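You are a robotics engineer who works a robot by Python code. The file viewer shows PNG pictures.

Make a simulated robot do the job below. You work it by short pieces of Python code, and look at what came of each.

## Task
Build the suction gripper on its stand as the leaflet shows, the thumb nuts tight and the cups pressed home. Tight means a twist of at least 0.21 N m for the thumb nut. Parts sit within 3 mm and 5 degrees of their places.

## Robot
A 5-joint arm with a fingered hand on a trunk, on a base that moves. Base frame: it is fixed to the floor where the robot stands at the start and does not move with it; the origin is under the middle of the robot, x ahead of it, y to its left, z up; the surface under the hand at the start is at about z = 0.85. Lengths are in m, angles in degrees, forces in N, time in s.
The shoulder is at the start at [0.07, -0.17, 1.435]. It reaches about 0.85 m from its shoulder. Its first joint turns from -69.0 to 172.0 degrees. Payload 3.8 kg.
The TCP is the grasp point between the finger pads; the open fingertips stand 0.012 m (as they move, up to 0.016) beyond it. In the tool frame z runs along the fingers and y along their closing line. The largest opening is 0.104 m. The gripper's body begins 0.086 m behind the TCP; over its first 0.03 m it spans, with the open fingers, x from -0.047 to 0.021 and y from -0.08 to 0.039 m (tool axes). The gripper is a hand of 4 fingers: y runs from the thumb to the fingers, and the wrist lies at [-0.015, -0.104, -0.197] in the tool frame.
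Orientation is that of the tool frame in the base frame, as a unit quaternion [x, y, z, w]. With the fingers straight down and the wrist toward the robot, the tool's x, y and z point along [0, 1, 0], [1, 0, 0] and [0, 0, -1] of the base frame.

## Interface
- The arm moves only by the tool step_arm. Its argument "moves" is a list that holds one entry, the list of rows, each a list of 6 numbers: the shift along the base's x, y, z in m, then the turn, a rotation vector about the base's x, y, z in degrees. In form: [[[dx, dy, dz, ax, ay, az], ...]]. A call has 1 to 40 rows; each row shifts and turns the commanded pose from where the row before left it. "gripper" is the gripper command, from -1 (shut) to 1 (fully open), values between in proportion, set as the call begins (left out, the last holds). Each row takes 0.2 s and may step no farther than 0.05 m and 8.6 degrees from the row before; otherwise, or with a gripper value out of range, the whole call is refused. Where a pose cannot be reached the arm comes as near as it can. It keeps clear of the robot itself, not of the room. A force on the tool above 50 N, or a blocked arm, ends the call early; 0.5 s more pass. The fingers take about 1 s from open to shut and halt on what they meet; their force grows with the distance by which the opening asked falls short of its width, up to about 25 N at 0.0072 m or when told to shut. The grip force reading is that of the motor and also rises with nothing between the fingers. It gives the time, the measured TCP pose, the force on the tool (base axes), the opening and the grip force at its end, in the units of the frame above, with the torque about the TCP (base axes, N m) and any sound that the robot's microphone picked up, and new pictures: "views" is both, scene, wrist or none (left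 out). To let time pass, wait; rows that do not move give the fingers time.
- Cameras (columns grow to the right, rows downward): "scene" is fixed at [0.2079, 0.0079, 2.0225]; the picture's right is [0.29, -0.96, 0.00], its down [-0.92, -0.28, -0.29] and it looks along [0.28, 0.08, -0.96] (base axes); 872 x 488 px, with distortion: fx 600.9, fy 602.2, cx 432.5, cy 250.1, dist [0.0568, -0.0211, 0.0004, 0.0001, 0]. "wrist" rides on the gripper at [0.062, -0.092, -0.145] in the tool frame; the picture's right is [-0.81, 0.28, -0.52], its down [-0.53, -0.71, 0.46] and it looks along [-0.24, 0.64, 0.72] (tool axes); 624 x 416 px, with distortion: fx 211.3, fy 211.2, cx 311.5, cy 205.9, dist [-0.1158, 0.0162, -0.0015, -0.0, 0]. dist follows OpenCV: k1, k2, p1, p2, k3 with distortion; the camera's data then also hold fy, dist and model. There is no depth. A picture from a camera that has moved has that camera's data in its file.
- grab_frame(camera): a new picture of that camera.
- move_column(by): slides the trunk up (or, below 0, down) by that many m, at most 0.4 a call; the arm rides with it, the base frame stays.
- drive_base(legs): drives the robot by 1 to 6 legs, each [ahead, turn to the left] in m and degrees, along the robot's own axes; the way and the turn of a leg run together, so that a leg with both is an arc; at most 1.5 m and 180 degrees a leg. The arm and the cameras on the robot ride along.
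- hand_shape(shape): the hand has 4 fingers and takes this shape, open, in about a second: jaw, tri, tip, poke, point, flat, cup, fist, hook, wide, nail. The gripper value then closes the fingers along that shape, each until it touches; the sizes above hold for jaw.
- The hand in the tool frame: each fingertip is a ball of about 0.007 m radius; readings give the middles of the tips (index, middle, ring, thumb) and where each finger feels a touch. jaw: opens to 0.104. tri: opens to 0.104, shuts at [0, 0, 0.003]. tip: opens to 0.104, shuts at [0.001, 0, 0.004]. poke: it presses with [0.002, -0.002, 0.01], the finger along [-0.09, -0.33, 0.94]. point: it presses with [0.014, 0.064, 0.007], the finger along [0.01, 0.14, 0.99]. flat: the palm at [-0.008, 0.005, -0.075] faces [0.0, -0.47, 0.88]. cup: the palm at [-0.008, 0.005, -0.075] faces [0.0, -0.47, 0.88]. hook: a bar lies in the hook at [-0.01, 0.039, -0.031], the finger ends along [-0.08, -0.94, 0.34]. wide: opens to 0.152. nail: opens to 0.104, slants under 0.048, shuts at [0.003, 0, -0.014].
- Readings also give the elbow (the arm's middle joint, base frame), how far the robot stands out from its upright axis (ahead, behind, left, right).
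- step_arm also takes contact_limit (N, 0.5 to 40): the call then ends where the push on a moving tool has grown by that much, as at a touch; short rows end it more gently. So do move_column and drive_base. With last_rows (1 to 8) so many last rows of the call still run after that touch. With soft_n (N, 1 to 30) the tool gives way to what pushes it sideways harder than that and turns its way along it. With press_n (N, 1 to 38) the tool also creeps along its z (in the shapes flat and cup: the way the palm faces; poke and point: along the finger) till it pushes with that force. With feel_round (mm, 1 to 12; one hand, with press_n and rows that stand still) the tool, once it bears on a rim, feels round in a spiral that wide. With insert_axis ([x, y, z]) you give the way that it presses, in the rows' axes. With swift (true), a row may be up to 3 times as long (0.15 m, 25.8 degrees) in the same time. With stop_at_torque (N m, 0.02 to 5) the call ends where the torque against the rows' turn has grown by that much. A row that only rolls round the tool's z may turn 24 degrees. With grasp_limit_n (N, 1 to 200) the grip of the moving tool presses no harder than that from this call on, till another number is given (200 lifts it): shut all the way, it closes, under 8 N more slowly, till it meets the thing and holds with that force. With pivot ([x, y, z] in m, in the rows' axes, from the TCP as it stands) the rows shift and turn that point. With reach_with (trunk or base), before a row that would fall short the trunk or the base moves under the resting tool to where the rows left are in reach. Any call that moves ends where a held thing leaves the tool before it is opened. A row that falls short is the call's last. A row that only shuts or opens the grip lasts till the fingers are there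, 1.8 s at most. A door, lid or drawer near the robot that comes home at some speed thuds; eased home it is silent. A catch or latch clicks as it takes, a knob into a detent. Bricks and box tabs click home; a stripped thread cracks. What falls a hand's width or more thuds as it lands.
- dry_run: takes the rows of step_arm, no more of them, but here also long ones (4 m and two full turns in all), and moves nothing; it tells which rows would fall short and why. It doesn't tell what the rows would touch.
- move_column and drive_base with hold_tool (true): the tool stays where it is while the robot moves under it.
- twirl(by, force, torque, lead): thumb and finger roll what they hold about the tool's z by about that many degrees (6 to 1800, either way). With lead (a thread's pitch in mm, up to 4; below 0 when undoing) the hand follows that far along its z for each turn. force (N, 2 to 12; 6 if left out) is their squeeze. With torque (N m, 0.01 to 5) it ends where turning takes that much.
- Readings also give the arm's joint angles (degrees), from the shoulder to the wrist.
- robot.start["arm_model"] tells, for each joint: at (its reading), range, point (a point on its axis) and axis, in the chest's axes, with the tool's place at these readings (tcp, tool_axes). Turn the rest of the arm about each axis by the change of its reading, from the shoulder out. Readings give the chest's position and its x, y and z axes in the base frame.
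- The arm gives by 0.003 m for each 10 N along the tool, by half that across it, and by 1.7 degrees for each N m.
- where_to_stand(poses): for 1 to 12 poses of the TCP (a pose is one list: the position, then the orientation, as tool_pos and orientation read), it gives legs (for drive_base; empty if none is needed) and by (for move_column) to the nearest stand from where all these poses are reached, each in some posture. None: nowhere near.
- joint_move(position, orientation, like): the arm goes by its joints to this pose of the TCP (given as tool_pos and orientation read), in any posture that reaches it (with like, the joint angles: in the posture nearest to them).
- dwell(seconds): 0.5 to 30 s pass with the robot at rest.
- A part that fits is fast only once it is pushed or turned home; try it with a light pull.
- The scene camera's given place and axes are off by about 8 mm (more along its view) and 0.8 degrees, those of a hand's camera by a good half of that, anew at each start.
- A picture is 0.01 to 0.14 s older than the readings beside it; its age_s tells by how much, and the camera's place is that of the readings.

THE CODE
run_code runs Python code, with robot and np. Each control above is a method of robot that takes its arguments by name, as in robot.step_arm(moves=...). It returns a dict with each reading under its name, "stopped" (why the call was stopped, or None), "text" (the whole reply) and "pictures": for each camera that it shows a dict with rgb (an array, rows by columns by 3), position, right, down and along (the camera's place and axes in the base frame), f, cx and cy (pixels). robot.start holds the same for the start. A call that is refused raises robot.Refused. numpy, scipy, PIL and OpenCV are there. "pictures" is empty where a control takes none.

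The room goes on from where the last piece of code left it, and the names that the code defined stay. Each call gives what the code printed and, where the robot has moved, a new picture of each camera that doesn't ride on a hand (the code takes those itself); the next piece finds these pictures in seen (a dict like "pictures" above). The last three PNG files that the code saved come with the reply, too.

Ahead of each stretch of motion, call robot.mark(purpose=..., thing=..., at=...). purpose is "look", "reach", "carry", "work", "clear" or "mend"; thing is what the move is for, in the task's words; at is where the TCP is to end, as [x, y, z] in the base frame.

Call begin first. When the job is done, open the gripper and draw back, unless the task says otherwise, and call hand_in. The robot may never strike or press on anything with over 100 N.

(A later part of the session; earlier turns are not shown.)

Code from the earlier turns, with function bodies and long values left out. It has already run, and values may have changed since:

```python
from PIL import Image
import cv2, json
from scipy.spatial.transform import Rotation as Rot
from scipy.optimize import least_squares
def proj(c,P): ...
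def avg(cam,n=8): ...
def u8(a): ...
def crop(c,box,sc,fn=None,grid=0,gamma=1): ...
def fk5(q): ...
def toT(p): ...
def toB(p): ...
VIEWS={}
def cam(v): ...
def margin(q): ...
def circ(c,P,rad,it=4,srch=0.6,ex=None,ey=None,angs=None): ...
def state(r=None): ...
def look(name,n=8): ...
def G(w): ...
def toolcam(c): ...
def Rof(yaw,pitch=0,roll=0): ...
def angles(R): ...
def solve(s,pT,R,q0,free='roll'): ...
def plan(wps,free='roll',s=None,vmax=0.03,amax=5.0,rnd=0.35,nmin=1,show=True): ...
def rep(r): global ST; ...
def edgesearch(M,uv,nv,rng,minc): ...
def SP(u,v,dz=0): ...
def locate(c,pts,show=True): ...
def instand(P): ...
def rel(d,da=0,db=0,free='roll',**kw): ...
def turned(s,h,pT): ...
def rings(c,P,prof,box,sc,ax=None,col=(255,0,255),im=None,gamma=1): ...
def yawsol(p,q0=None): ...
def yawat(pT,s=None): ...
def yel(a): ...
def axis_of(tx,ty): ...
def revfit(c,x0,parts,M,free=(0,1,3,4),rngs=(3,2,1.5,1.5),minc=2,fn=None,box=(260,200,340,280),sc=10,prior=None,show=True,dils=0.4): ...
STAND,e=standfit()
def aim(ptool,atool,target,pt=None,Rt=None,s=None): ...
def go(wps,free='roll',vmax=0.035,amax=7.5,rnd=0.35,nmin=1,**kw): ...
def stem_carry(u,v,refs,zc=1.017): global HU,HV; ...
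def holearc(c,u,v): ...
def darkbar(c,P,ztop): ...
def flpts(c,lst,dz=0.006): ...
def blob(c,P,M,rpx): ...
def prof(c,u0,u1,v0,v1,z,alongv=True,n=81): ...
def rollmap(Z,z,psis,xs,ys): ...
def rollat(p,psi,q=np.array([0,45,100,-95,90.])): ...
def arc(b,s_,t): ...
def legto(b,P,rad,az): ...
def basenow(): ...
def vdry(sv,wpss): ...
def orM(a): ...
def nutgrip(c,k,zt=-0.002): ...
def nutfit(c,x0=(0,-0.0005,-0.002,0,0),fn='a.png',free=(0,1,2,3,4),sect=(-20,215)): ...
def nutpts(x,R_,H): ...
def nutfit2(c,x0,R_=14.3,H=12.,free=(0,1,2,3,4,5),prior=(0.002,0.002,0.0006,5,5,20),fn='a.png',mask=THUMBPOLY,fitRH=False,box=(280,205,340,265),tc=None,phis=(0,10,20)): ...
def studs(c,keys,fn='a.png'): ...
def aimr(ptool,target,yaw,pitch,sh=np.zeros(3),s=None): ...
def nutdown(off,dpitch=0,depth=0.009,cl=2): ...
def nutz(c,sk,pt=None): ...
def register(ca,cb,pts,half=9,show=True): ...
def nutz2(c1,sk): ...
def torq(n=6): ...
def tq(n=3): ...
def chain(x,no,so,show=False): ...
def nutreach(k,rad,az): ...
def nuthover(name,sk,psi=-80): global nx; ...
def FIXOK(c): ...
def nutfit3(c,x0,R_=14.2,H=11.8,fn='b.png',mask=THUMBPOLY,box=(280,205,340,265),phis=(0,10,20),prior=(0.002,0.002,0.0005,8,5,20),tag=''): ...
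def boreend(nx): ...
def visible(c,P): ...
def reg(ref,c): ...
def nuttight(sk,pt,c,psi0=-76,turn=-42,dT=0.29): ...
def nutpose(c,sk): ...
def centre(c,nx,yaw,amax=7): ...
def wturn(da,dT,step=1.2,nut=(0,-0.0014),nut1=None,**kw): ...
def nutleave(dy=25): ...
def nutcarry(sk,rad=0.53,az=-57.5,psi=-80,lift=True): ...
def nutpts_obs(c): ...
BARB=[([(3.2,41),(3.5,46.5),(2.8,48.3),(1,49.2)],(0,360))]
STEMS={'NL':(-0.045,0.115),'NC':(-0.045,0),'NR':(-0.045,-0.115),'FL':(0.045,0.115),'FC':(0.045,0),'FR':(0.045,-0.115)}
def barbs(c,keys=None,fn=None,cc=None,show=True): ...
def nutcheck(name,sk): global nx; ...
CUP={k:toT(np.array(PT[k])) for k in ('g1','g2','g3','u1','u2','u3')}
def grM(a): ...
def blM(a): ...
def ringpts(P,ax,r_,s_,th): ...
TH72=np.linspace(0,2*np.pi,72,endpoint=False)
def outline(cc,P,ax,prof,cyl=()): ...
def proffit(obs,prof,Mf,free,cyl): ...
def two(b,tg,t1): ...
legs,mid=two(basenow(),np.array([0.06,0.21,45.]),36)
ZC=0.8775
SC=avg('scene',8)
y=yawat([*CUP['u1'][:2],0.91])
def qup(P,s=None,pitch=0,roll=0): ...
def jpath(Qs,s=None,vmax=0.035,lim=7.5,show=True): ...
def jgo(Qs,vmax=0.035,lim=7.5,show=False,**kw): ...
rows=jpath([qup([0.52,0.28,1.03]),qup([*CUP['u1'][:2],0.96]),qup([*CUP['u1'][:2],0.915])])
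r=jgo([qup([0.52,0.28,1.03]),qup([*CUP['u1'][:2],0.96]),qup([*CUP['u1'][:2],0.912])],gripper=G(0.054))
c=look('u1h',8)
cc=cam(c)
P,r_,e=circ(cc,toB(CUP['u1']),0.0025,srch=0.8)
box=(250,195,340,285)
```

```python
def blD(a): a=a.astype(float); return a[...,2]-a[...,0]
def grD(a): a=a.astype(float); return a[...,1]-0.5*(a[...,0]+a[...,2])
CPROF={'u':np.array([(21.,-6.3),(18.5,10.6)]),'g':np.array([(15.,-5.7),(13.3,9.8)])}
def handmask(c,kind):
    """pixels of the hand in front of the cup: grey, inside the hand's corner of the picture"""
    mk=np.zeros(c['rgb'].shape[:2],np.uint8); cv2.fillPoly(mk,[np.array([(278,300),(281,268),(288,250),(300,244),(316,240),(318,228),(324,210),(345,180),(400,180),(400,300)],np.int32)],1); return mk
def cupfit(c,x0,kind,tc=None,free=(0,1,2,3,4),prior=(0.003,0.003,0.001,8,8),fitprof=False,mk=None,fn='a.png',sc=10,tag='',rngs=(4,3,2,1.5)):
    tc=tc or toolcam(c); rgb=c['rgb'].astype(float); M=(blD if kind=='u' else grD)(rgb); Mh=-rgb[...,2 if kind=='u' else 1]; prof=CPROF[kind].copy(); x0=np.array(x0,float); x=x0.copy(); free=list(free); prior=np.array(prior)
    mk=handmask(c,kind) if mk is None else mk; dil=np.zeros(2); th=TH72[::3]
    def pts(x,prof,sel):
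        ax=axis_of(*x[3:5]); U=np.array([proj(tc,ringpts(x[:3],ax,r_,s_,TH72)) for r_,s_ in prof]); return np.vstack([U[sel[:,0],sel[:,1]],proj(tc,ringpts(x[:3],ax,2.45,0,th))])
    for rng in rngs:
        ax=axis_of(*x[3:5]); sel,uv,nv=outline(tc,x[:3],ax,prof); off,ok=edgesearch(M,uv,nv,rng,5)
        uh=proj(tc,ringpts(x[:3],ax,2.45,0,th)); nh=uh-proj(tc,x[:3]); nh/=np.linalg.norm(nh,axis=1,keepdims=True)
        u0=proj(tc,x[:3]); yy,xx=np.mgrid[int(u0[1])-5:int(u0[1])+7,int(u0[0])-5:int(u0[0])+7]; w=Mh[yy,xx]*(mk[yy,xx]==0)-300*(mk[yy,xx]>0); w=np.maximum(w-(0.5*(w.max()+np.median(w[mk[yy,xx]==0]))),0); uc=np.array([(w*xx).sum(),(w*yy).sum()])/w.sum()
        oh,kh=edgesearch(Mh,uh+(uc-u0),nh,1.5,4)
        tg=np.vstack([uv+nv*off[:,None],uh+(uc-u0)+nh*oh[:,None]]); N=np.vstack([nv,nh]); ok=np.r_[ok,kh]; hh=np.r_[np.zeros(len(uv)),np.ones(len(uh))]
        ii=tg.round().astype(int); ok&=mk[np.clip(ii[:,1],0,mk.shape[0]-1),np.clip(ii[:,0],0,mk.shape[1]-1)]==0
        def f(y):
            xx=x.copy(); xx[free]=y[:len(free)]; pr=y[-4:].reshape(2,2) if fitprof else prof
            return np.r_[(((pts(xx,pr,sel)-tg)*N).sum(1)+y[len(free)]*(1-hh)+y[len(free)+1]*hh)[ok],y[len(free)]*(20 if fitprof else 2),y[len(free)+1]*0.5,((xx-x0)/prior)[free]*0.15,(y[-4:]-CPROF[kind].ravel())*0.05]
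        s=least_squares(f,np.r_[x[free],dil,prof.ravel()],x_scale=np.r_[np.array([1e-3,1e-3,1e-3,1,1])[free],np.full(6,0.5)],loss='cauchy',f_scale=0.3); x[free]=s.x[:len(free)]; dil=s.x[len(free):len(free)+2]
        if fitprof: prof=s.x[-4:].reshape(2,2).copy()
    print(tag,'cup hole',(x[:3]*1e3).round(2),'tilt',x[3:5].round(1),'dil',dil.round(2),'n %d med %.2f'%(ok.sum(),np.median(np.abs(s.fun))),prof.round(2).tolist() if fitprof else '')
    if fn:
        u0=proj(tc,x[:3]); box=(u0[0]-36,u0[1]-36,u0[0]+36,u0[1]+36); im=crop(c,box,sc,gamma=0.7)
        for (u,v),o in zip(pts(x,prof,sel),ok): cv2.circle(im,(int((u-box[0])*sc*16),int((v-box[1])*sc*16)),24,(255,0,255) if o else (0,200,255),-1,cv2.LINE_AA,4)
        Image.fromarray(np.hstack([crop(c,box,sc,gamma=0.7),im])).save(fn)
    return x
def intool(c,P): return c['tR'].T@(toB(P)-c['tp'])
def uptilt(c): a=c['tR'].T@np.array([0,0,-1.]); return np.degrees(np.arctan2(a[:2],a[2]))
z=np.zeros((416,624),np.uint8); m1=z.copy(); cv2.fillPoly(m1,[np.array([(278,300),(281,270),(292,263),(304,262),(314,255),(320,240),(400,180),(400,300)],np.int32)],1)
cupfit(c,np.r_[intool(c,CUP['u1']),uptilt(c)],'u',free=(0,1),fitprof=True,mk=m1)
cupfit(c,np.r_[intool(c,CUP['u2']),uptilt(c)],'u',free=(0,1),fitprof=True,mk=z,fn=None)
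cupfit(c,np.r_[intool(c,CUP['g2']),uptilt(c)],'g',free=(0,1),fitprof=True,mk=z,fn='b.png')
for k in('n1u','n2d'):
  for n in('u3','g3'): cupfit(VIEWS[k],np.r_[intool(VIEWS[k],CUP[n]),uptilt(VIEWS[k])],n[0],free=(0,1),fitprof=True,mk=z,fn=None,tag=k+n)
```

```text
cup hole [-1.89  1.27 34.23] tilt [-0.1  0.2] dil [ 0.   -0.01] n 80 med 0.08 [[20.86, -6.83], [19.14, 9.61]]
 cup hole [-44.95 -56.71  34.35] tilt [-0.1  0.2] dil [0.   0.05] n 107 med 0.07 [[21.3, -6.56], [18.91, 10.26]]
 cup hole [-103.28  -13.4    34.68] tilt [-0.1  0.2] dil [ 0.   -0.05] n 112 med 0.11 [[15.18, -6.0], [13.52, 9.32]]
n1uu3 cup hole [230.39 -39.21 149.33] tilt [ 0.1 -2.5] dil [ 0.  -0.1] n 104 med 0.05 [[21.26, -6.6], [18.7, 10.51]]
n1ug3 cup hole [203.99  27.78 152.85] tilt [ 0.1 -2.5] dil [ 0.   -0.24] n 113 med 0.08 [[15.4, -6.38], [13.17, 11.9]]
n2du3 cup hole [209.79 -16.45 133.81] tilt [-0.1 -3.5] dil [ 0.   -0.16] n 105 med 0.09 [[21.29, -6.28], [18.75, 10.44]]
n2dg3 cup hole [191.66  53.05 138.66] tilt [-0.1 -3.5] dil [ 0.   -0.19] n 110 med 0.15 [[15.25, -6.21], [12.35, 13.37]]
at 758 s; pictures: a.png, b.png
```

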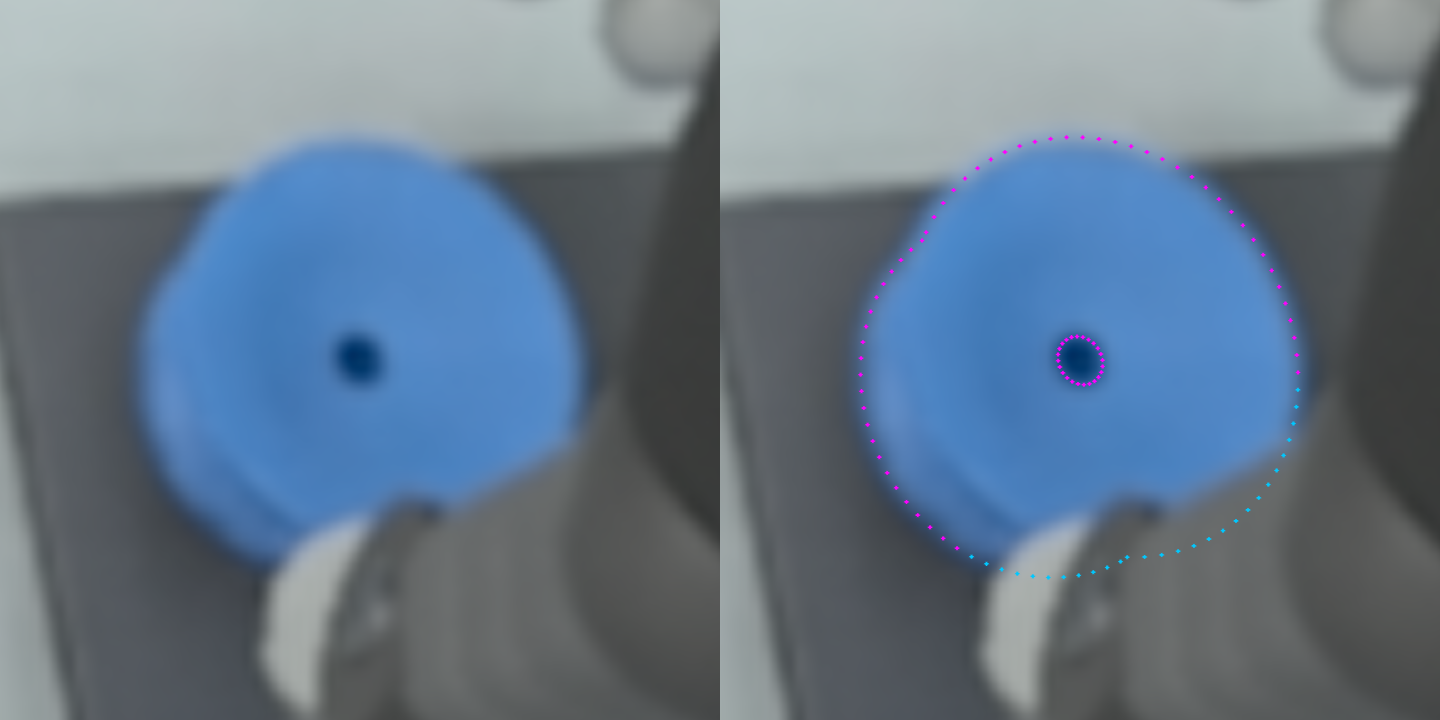

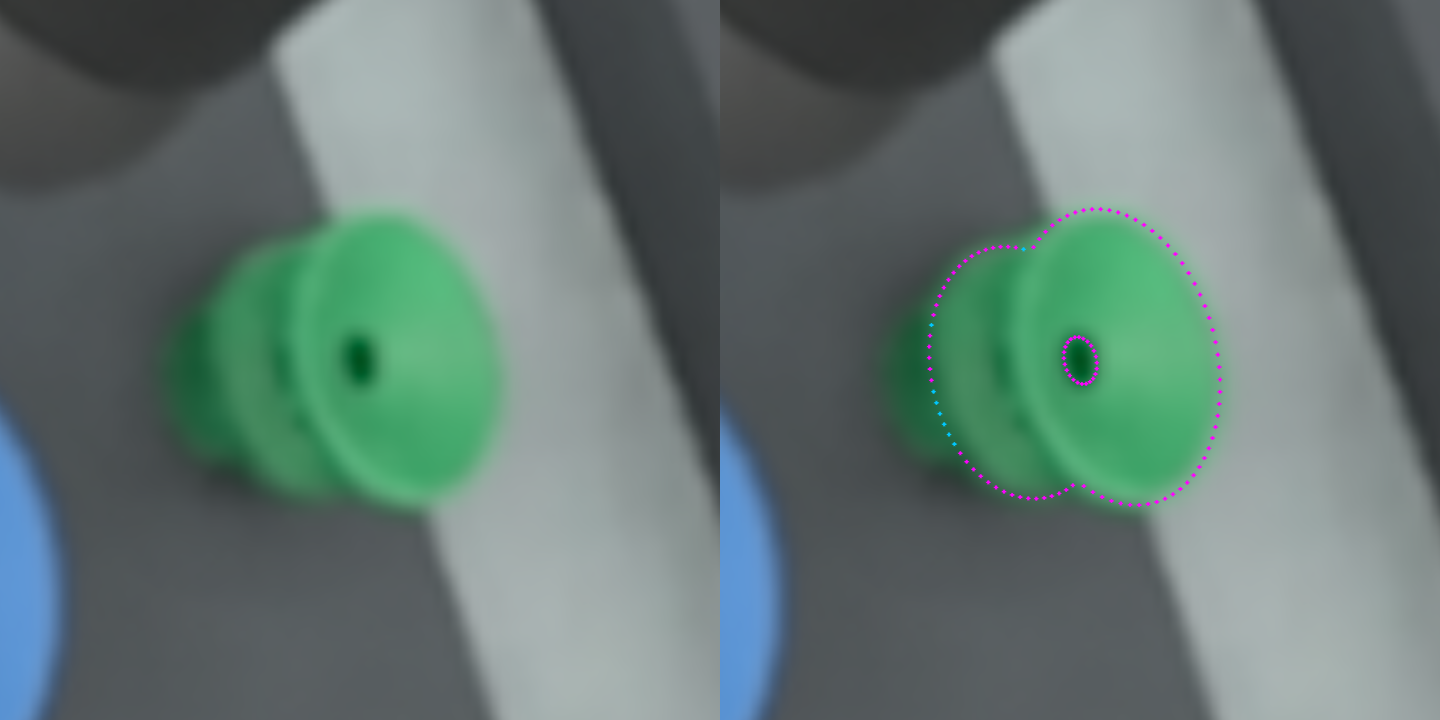

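```python
CPROF={'u':np.array([(21.1,-6.6),(18.9,10.1)]),'g':np.array([(15.2,-6.1),(13.4,9.5)])}
def cupgrip(c,k,F=6):
    x=cupfit(c,np.r_[intool(c,CUP[k]),uptilt(c)],k[0],free=(0,1),mk=m1,fn=None)
    s=state(); d=toT(c['tR']@(x[:3]-np.array([0,0.0007,-0.0014]))); print('to go',(d*1e3).round(1)); assert np.hypot(*d[:2])<0.005
    tp=toT(s['p'])+d; r=go([[tp[0],tp[1],tp[2]+0.022,0,0],[*tp,0,0]],free='yaw',vmax=0.012,contact_limit=4); assert not r['stopped']
    r=rep(robot.step_arm(moves=[[[0]*6]],gripper=-1,grasp_limit_n=F)); print(r['fingertips']); return r
r=cupgrip(c,'u1')
c=look('u1g',8); cx=cupfit(c,[0,0.0007,-0.0014,0,0],'u')
```

```text
cup hole [-1.86  1.23 34.23] tilt [-0.1  0.2] dil [-0.   -0.01] n 80 med 0.09 
to go [  1.7  -0.8 -35.6]
t760.2 P [462.9 465.7 877.8] ypr [52.21 -0.22 -0.39] F [ 1.2 -0.2  0.6] M [-0.03 -0.01  0.  ] w 53.1 gf 0.1 h 45.3 Z 1.484  
t761.5 P [463.1 465.7 877.8] ypr [52.2  -0.26 -0.45] F [ 0.2  0.  -0.3] M [-0.02 -0.02 -0.01] w 31.1 gf 5.9 h 45.3 Z 1.484  {'mean force': [0.09, 0.29, -0.06], 'touch': [[7.4, 18.2, 4.0], [-6.7, 16.6, 2.5], None, [0.7, -19.9, 3.3]]}
[[0.0093, 0.0224, 0.004], [-0.0089, 0.0219, 0.0043], [-0.0253, -0.0067, -0.0569], [-0.0006, -0.0267, 0.0032]]
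 cup hole [ 0.96 -0.12 -0.28] tilt [-0.9  0.3] dil [-0.    0.16] n 63 med 0.09
at 762 s; pictures: scene, a.png
```

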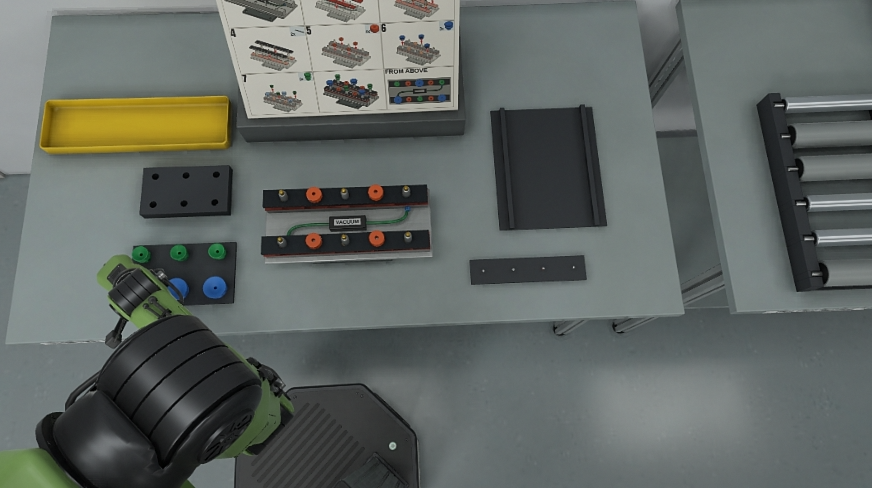

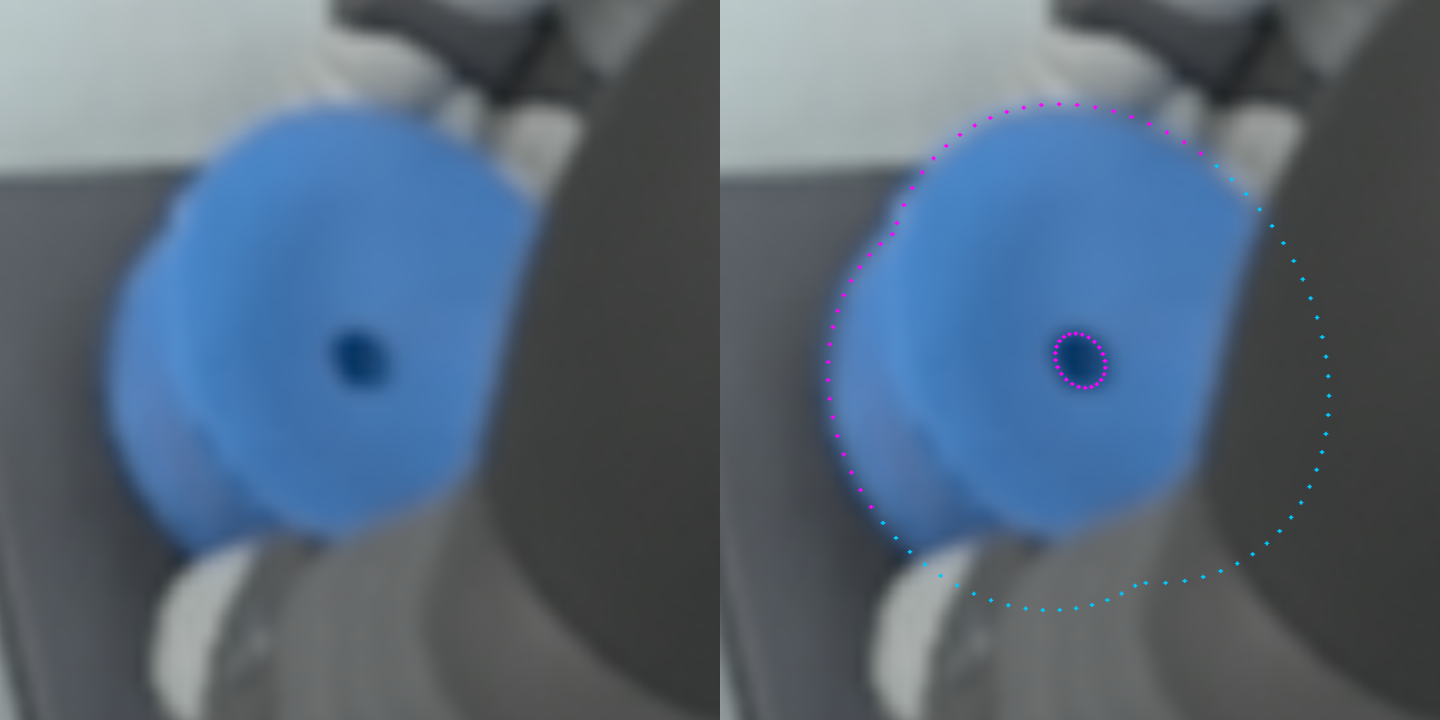

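```python
ZS=0.9728+0.0225   # TCP height with a cup home
robot.mark(purpose='carry',thing='blue cup',at=toB(SP(*STEMS['NL'],ZS-STAND[2])).tolist())
r=rel([0,0,22],free='yaw',vmax=0.008,contact_limit=8)
c=look('u1l',8); cx=cupfit(c,cx,'u'); Image.fromarray(u8(c['rgb'])).resize((1248,832)).save('b.png')
```

```text
t763.0 P [464.3 466.4 899.8] ypr [52.3  -0.18 -0.5 ] F [-0.1  0.4  0.6] M [-0.02  0.03  0.  ] w 30.9 gf 6.3 h 45.3 Z 1.484  {'touch': [[6.9, 17.9, 3.9], [-7.4, 17.0, 4.1], None, [1.3, -19.5, 1.3]]}
 cup hole [ 0.74  0.12 -0.15] tilt [-0.6 -0.1] dil [0.01 0.17] n 63 med 0.07
at 763 s; pictures: scene, a.png, b.png
```

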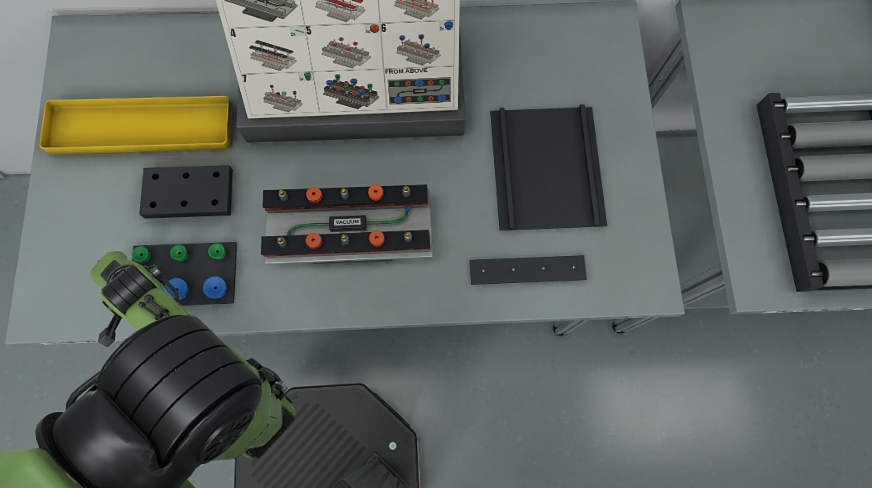

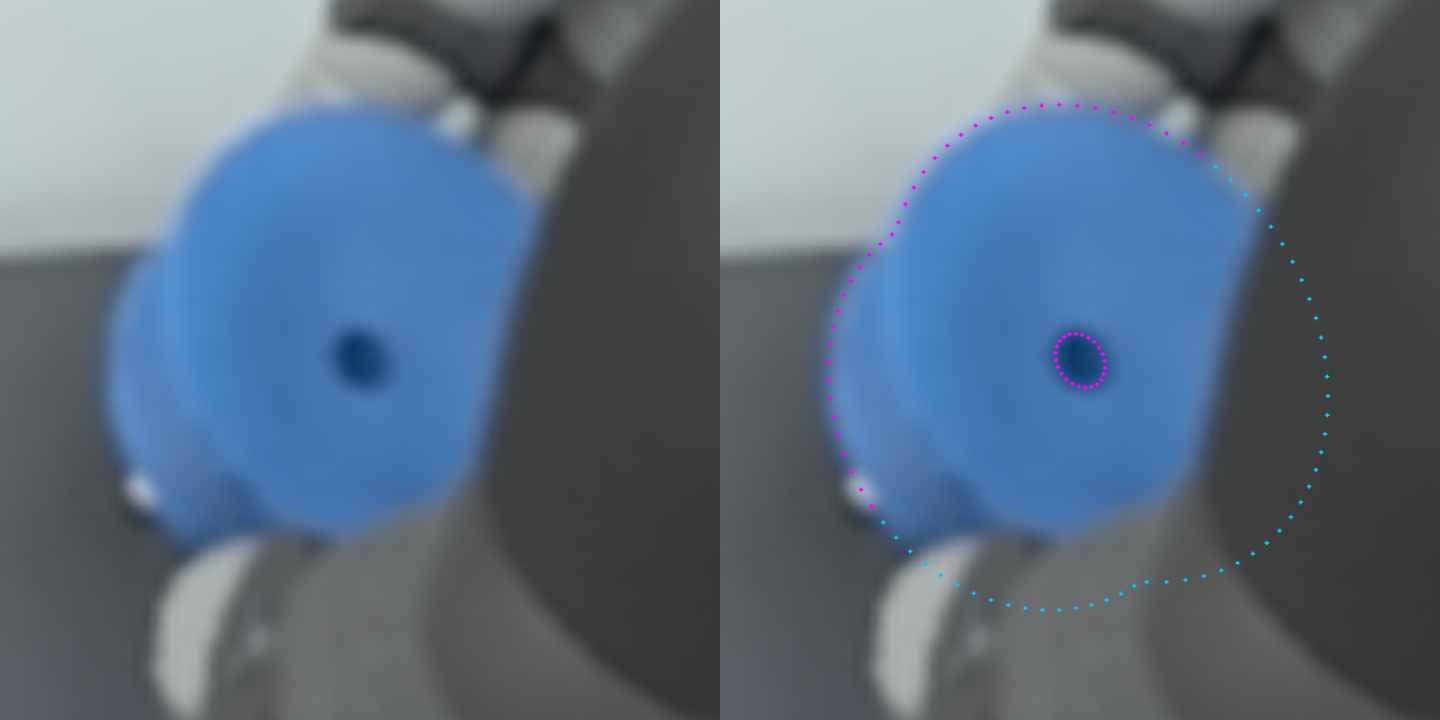

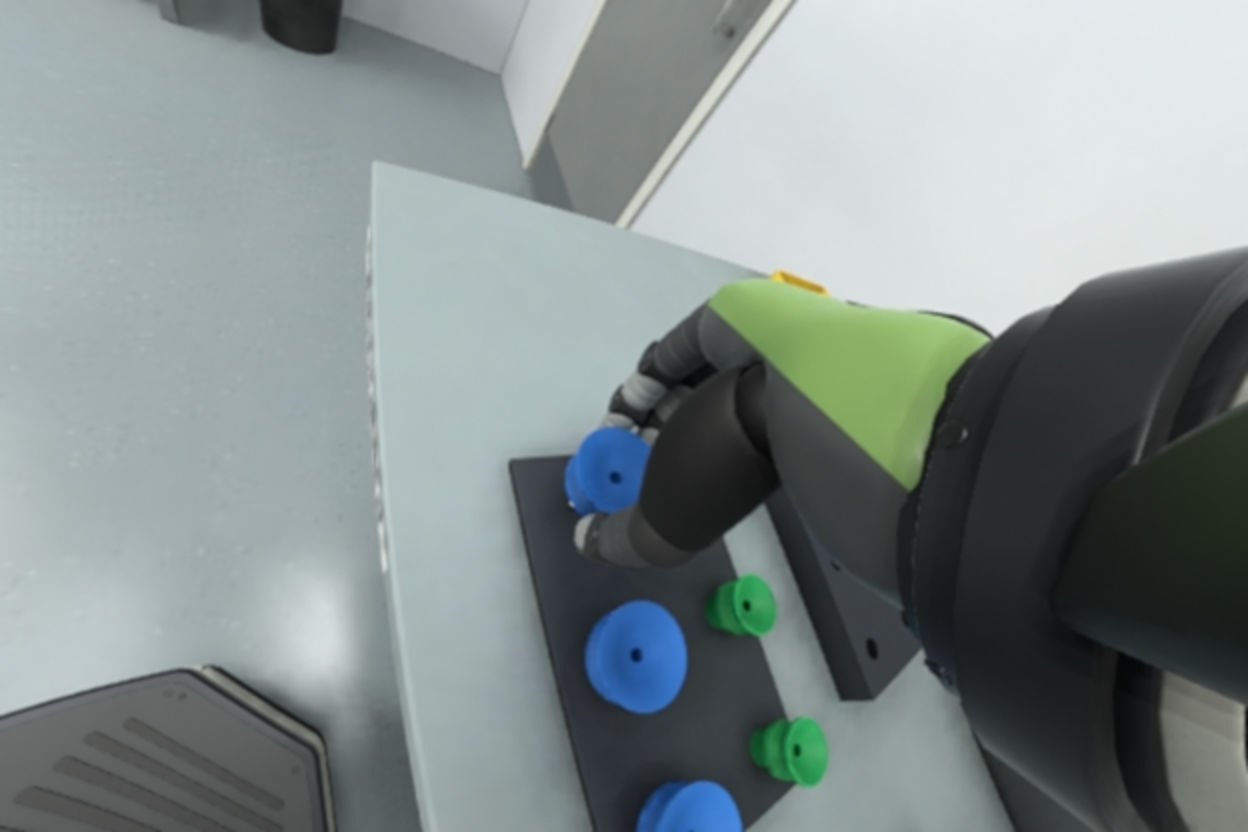

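```python
def cupcarry(sk,h,lift=False,zc=1.035):
    s=state(); P0=toT(s['p']); tg=np.r_[SP(*STEMS[sk])[:2],zc]; pre=turned(s,h,tg) if h is not None else tg; d=pre-P0
    Qs=([qup(P0+[0,0,0.05])] if lift else [])+[qup([*(P0[:2]+0.12*d[:2]),0.975]),qup([*(P0[:2]+0.55*d[:2]),zc+0.003]),qup(pre)]
    r=jgo(Qs,vmax=0.03,lim=6); assert not r['stopped'] and r['gripper_width']>0.012
    if h is not None: r=rep(robot.drive_base(legs=[[0,h-state()['h']]])); assert not r['stopped']
    return r
def cupcheck(name,k,sk,z0=-0.0009):
    global cx
    c=look(name,8); cx=cupfit(c,np.r_[cx[:2],z0,cx[3:5]*0.7],k[0],prior=(0.003,0.003,0.0004,8,8),fn='b.png')
    c1,pt,Rt=locate(c,nutpts_obs(c)+barbs(c,[j for j in STEMS if j not in CDONE and not hidden(c,j)],fn='a.png'))
    ax=axis_of(*cx[3:5]); be=cx[:3]+ax*0.0215; off=instand(pt+Rt@be)-[*STEMS[sk],0.0492]; print('neck end rel. barb top',(off*1e3).round(2),'lean',np.degrees(toT(Rt@ax)[:2]).round(1))
    return c,c1,pt,be,ax,off
def hidden(c,j): return np.linalg.norm(proj(cam(c),toB(SP(*STEMS[j],0.045)))-[305,238])<32
CDONE=[]
r=cupcarry('NL',38)
c,c1,pt,be,ax,off=cupcheck('u1d','u1','NL'); Image.fromarray(u8(c['rgb'])).resize((1248,832)).save('c.png')
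```

```text
t765.7 P [ 521.   238.6 1033.6] ypr [13.47  0.22  0.05] F [-0.1 -0.2  0.6] M [-0.01 -0.02 -0.01] w 30.9 gf 6.0 h 45.3 Z 1.484  {'touch': [[5.9, 18.2, 3.8], [-7.1, 17.2, 3.9], None, [0.4, -20.1, 2.8]]}
t766.9 P [ 520.8  180.5 1032.9] ypr [6.21 0.06 0.04] F [-0.2  1.1 -0.6] M [ 0.    0.03 -0.05] w 30.9 gf 5.9 h 37.9 Z 1.483  {'touch': [[5.7, 18.0, 4.2], [-6.9, 16.6, 3.7], None, [-0.3, -20.2, 1.5]]}
 cup hole [ 0.74 -0.13 -0.69] tilt [-3.5 -0.1] dil [-0.04  0.13] n 62 med 0.08 
nut NR [-0.6  0.   0. ] 0.07
barb NC [-0.72  0.37  0.  ]
locate: shift [ 0.66 -0.27 -0.03] rot [ 0.01 -0.01  0.01] res px [-0.11 -0.02  0.11  0.01]
neck end rel. barb top [-0.16 -0.98 31.41] lean [ 0.2 -3.5]
at 767 s; pictures: scene, b.png, a.png, c.png
```

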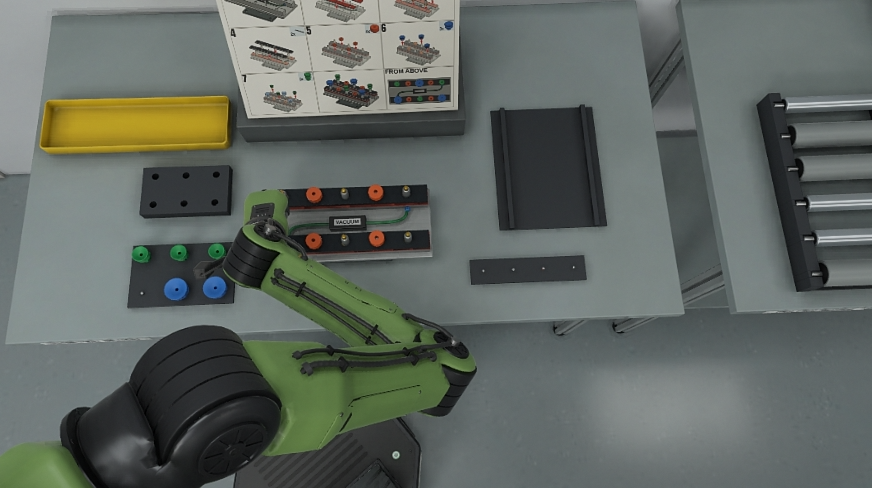

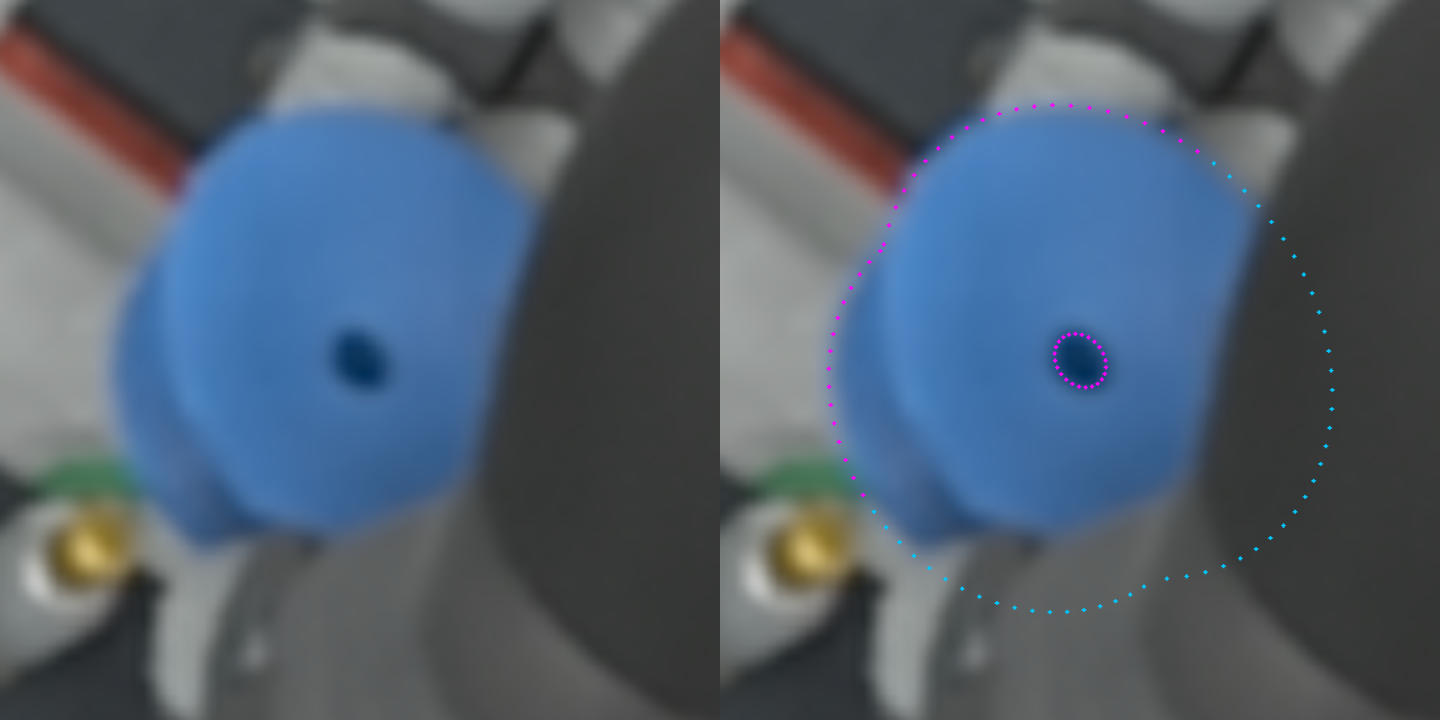

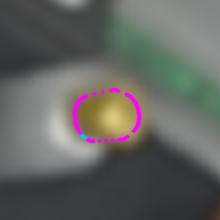

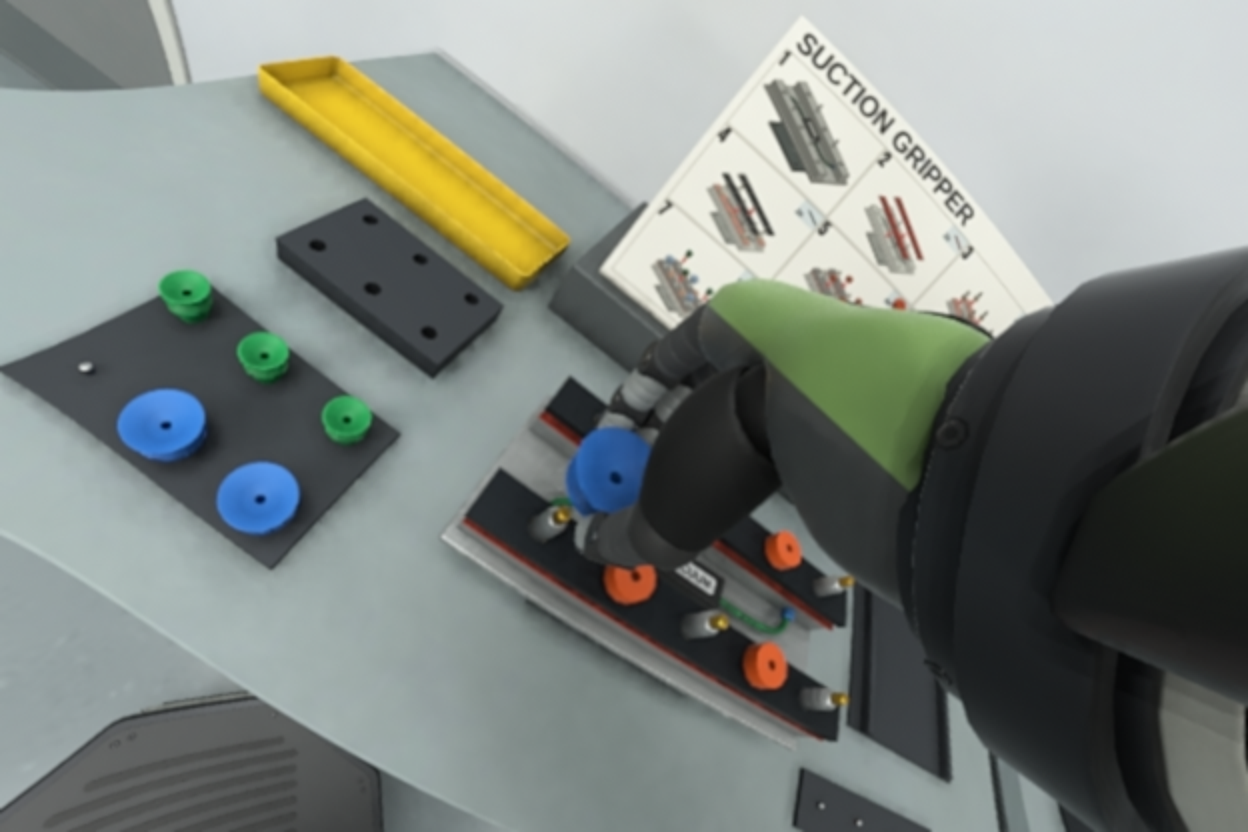

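```python
def barb1(c,sk,cc=None,fn='a.png'):
    cc=cc or cam(c); M=yel(c['rgb'].astype(float)); uv=proj(cc,toB(SP(*STEMS[sk],0.045)))
    x,im=revfit(cc,np.r_[toB(SP(*STEMS[sk],0)),0,0],BARB,M,free=(0,1),box=(uv[0]-14,uv[1]-14,uv[0]+14,uv[1]+14),sc=16,show=False,rngs=(3,2,1.5,1.5),minc=4,dils=0.6,fn=fn)
    o=(instand(x[:3])-[*STEMS[sk],0]); print('barb',sk,(o*1e3).round(2)); return o
barb1(c,'NL'); barb1(c,'NL',c1)
SC=avg('scene',12)
for k in STEMS:
    print(k,end=': ')
    for v in ('n1u','n1d','n2d','n3d','n3u','n4d'):
        cv_=VIEWS[v]; P0=SP(*STEMS[k],0.045); uv=proj(cam(cv_),toB(P0))
        if not(14<uv[0]<610 and 14<uv[1]<402) or not visible(cv_,P0): continue
        x,im=revfit(cam(cv_),np.r_[toB(SP(*STEMS[k],0)),0,0],BARB,yel(cv_['rgb'].astype(float)),free=(0,1),show=False,rngs=(3,2,1.5,1.5),minc=4,dils=0.6)
        print(v,((instand(x[:3])-[*STEMS[k],0])*1e3).round(1)[:2],end=' ')
    print()
```

```text
barb NL [ 0.17 -0.41  0.  ]
barb NL [ 0.83 -0.66  0.  ]
NL: n1u [1.1 0.3] n1d [-0.2 -0.1] n2d [0.8 0.4] n3u [-0.6  0.3] n4d [-0.7  0.1] 
NC: n1u [ 1.4 -1.7] n1d [-0.  -0.1] n3d [-0.3  0.1] n3u [-0.2  0.4] n4d [-0.   0.6] 
NR: n3d [-0.2 -0.5] n3u [-0.2 -0.9] 
FL: n1u [ 1.6 -0.6] n1d [ 1.4 -0.5] n2d [ 2.2 -0.1] n3d [ 0.2 -0.5] n3u [ 0.2 -0.4] n4d [ 0.4 -0.3] 
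FC: n3d [0.7 0.4] n3u [0.2 0.5] n4d [0.2 0.7] 
FR: n1u [ 0.5 -0.8]
at 767 s; pictures: a.png
```

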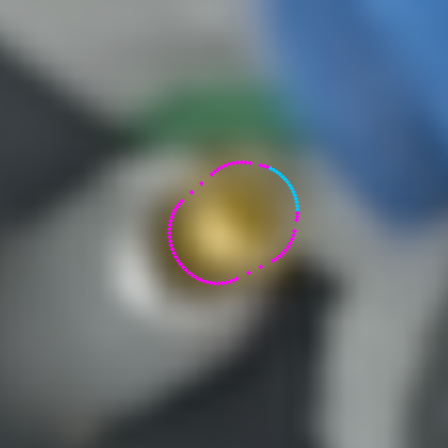

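```python
def cuphover(sk,sh,damp=0.75,dz=0.054):
    ax=axis_of(*(cx[3:5]*damp)); be=cx[:3]+ax*0.0215; s=state()
    w=aim(be,ax,SP(*STEMS[sk],dz),s['p']+toB(sh)); print(np.round(w,4))
    r=go([w],free='yaw',vmax=0.012,contact_limit=3); assert not r['stopped']; return r
r=cuphover('NL',[0.00045,0,0])
c,c1,pt,be,ax,off=cupcheck('u1e','u1','NL'); Image.fromarray(u8(c['rgb'])).resize((1248,832)).save('c.png')
```

```text
[ 0.521   0.1796  1.0065  2.6586 -0.0773]
t768.4 P [ 521.3  178.9 1007.3] ypr [ 6.44  2.58 -0.05] F [-0.2  0.4  0. ] M [ 0.04  0.03 -0.01] w 31.3 gf 5.7 h 38.0 Z 1.484  {'touch': [[5.9, 18.8, 4.2], [-7.2, 15.3, 3.9], None, [0.9, -19.8, 1.8]]}
 cup hole [ 0.7  -0.19 -0.54] tilt [-2.7  0.1] dil [-0.08  0.15] n 62 med 0.08 
barb NC [0.63 0.37 0.  ]
locate: shift [-0.58 -0.39 -0.05] rot [-0.    0.01 -0.01] res px [0.   0.01]
neck end rel. barb top [-1.06 -1.33  5.35] lean [ 0.2 -0.1]
at 768 s; pictures: scene, b.png, a.png, c.png
```

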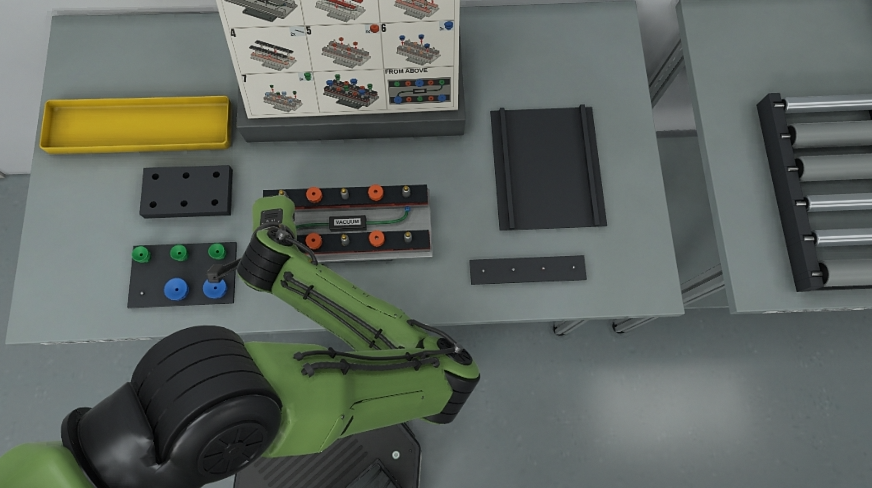

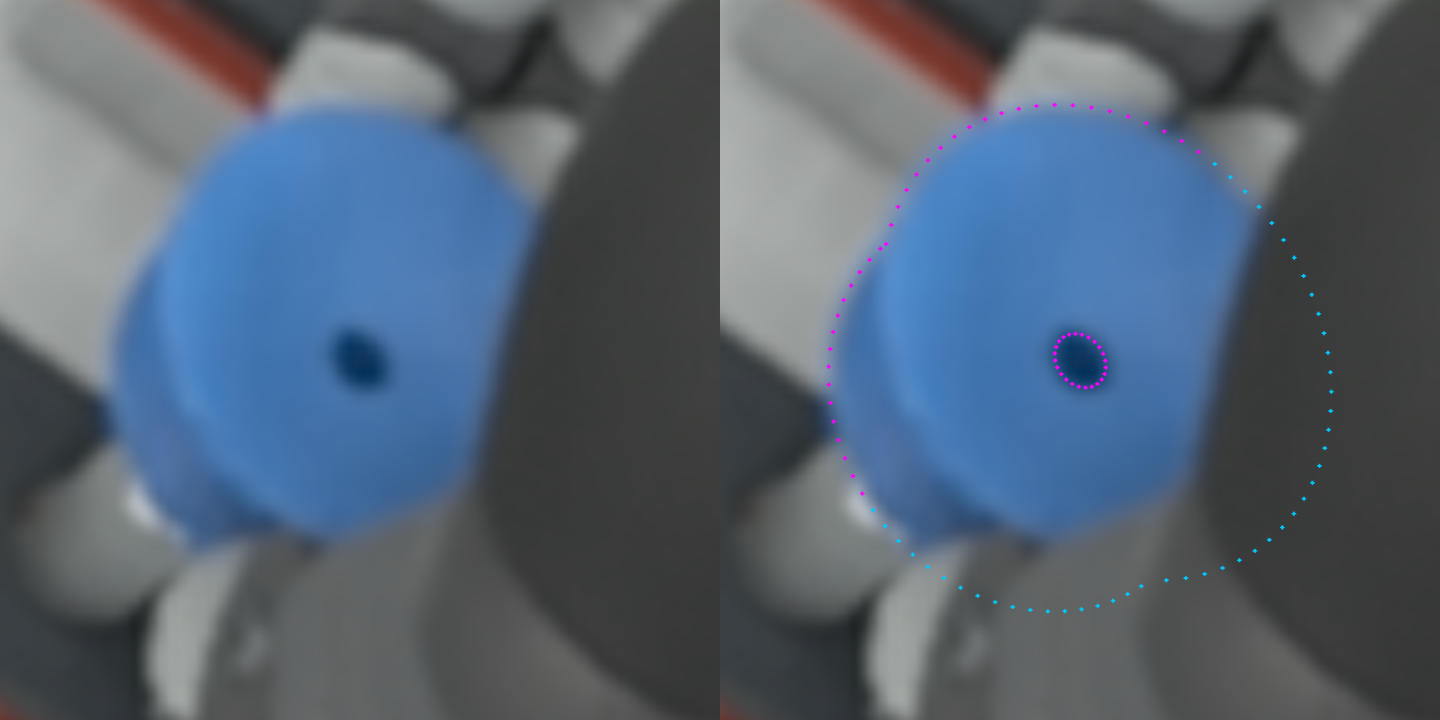

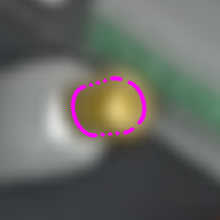

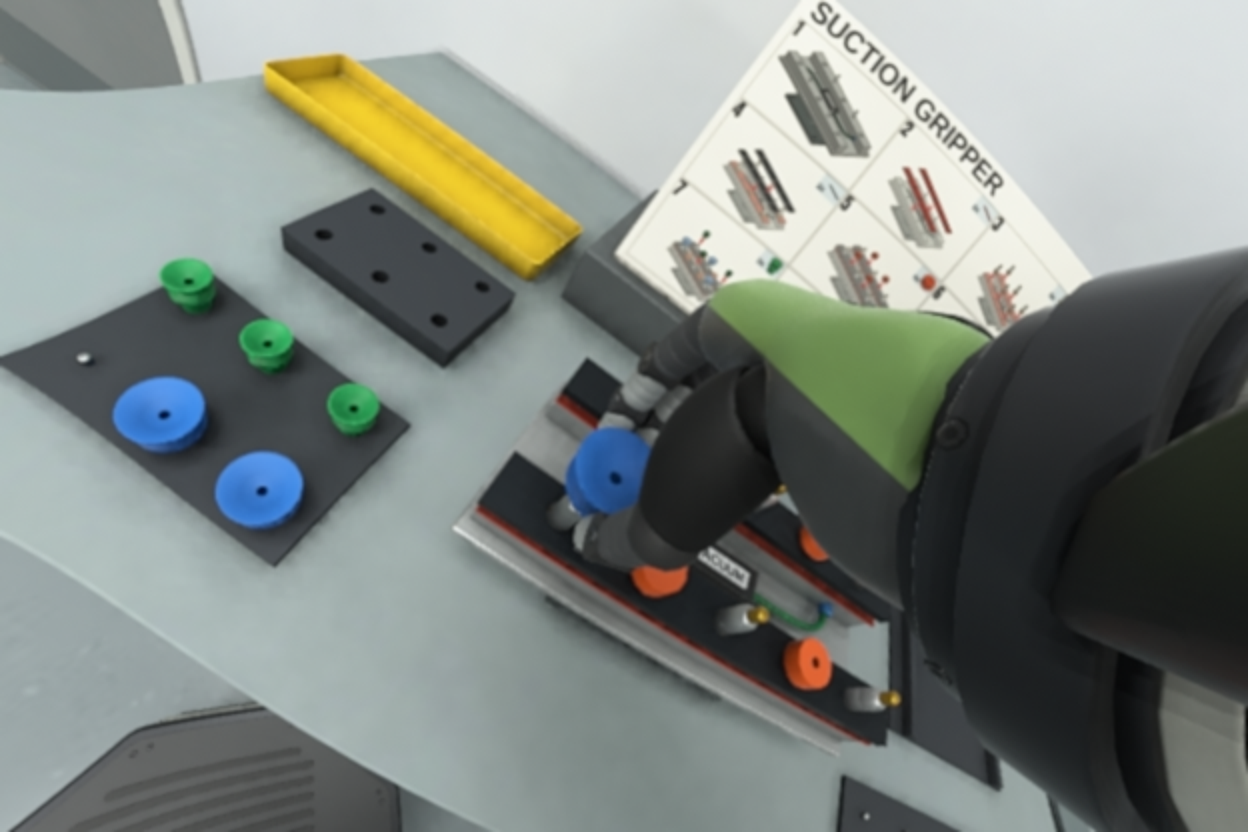

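```python
import inspect
c,c1,pt,be,ax,off=cupcheck('u1h3','u1','NL')
from PIL import Image
Image.fromarray(c['rgb'].astype(np.uint8)).resize((1248,832),Image.LANCZOS).save('c.png')
```

```text
cup hole [ 0.71 -0.17 -0.5 ] tilt [-2.6  0.2] dil [-0.09  0.14] n 62 med 0.07 
barb NC [0.5  0.48 0.  ]
locate: shift [-0.5  -0.42  0.03] rot [-0.01  0.01 -0.01] res px [0.   0.01]
neck end rel. barb top [-0.93 -1.29  5.4 ] lean [0.3 0. ]
at 768 s; pictures: b.png, a.png, c.png
```

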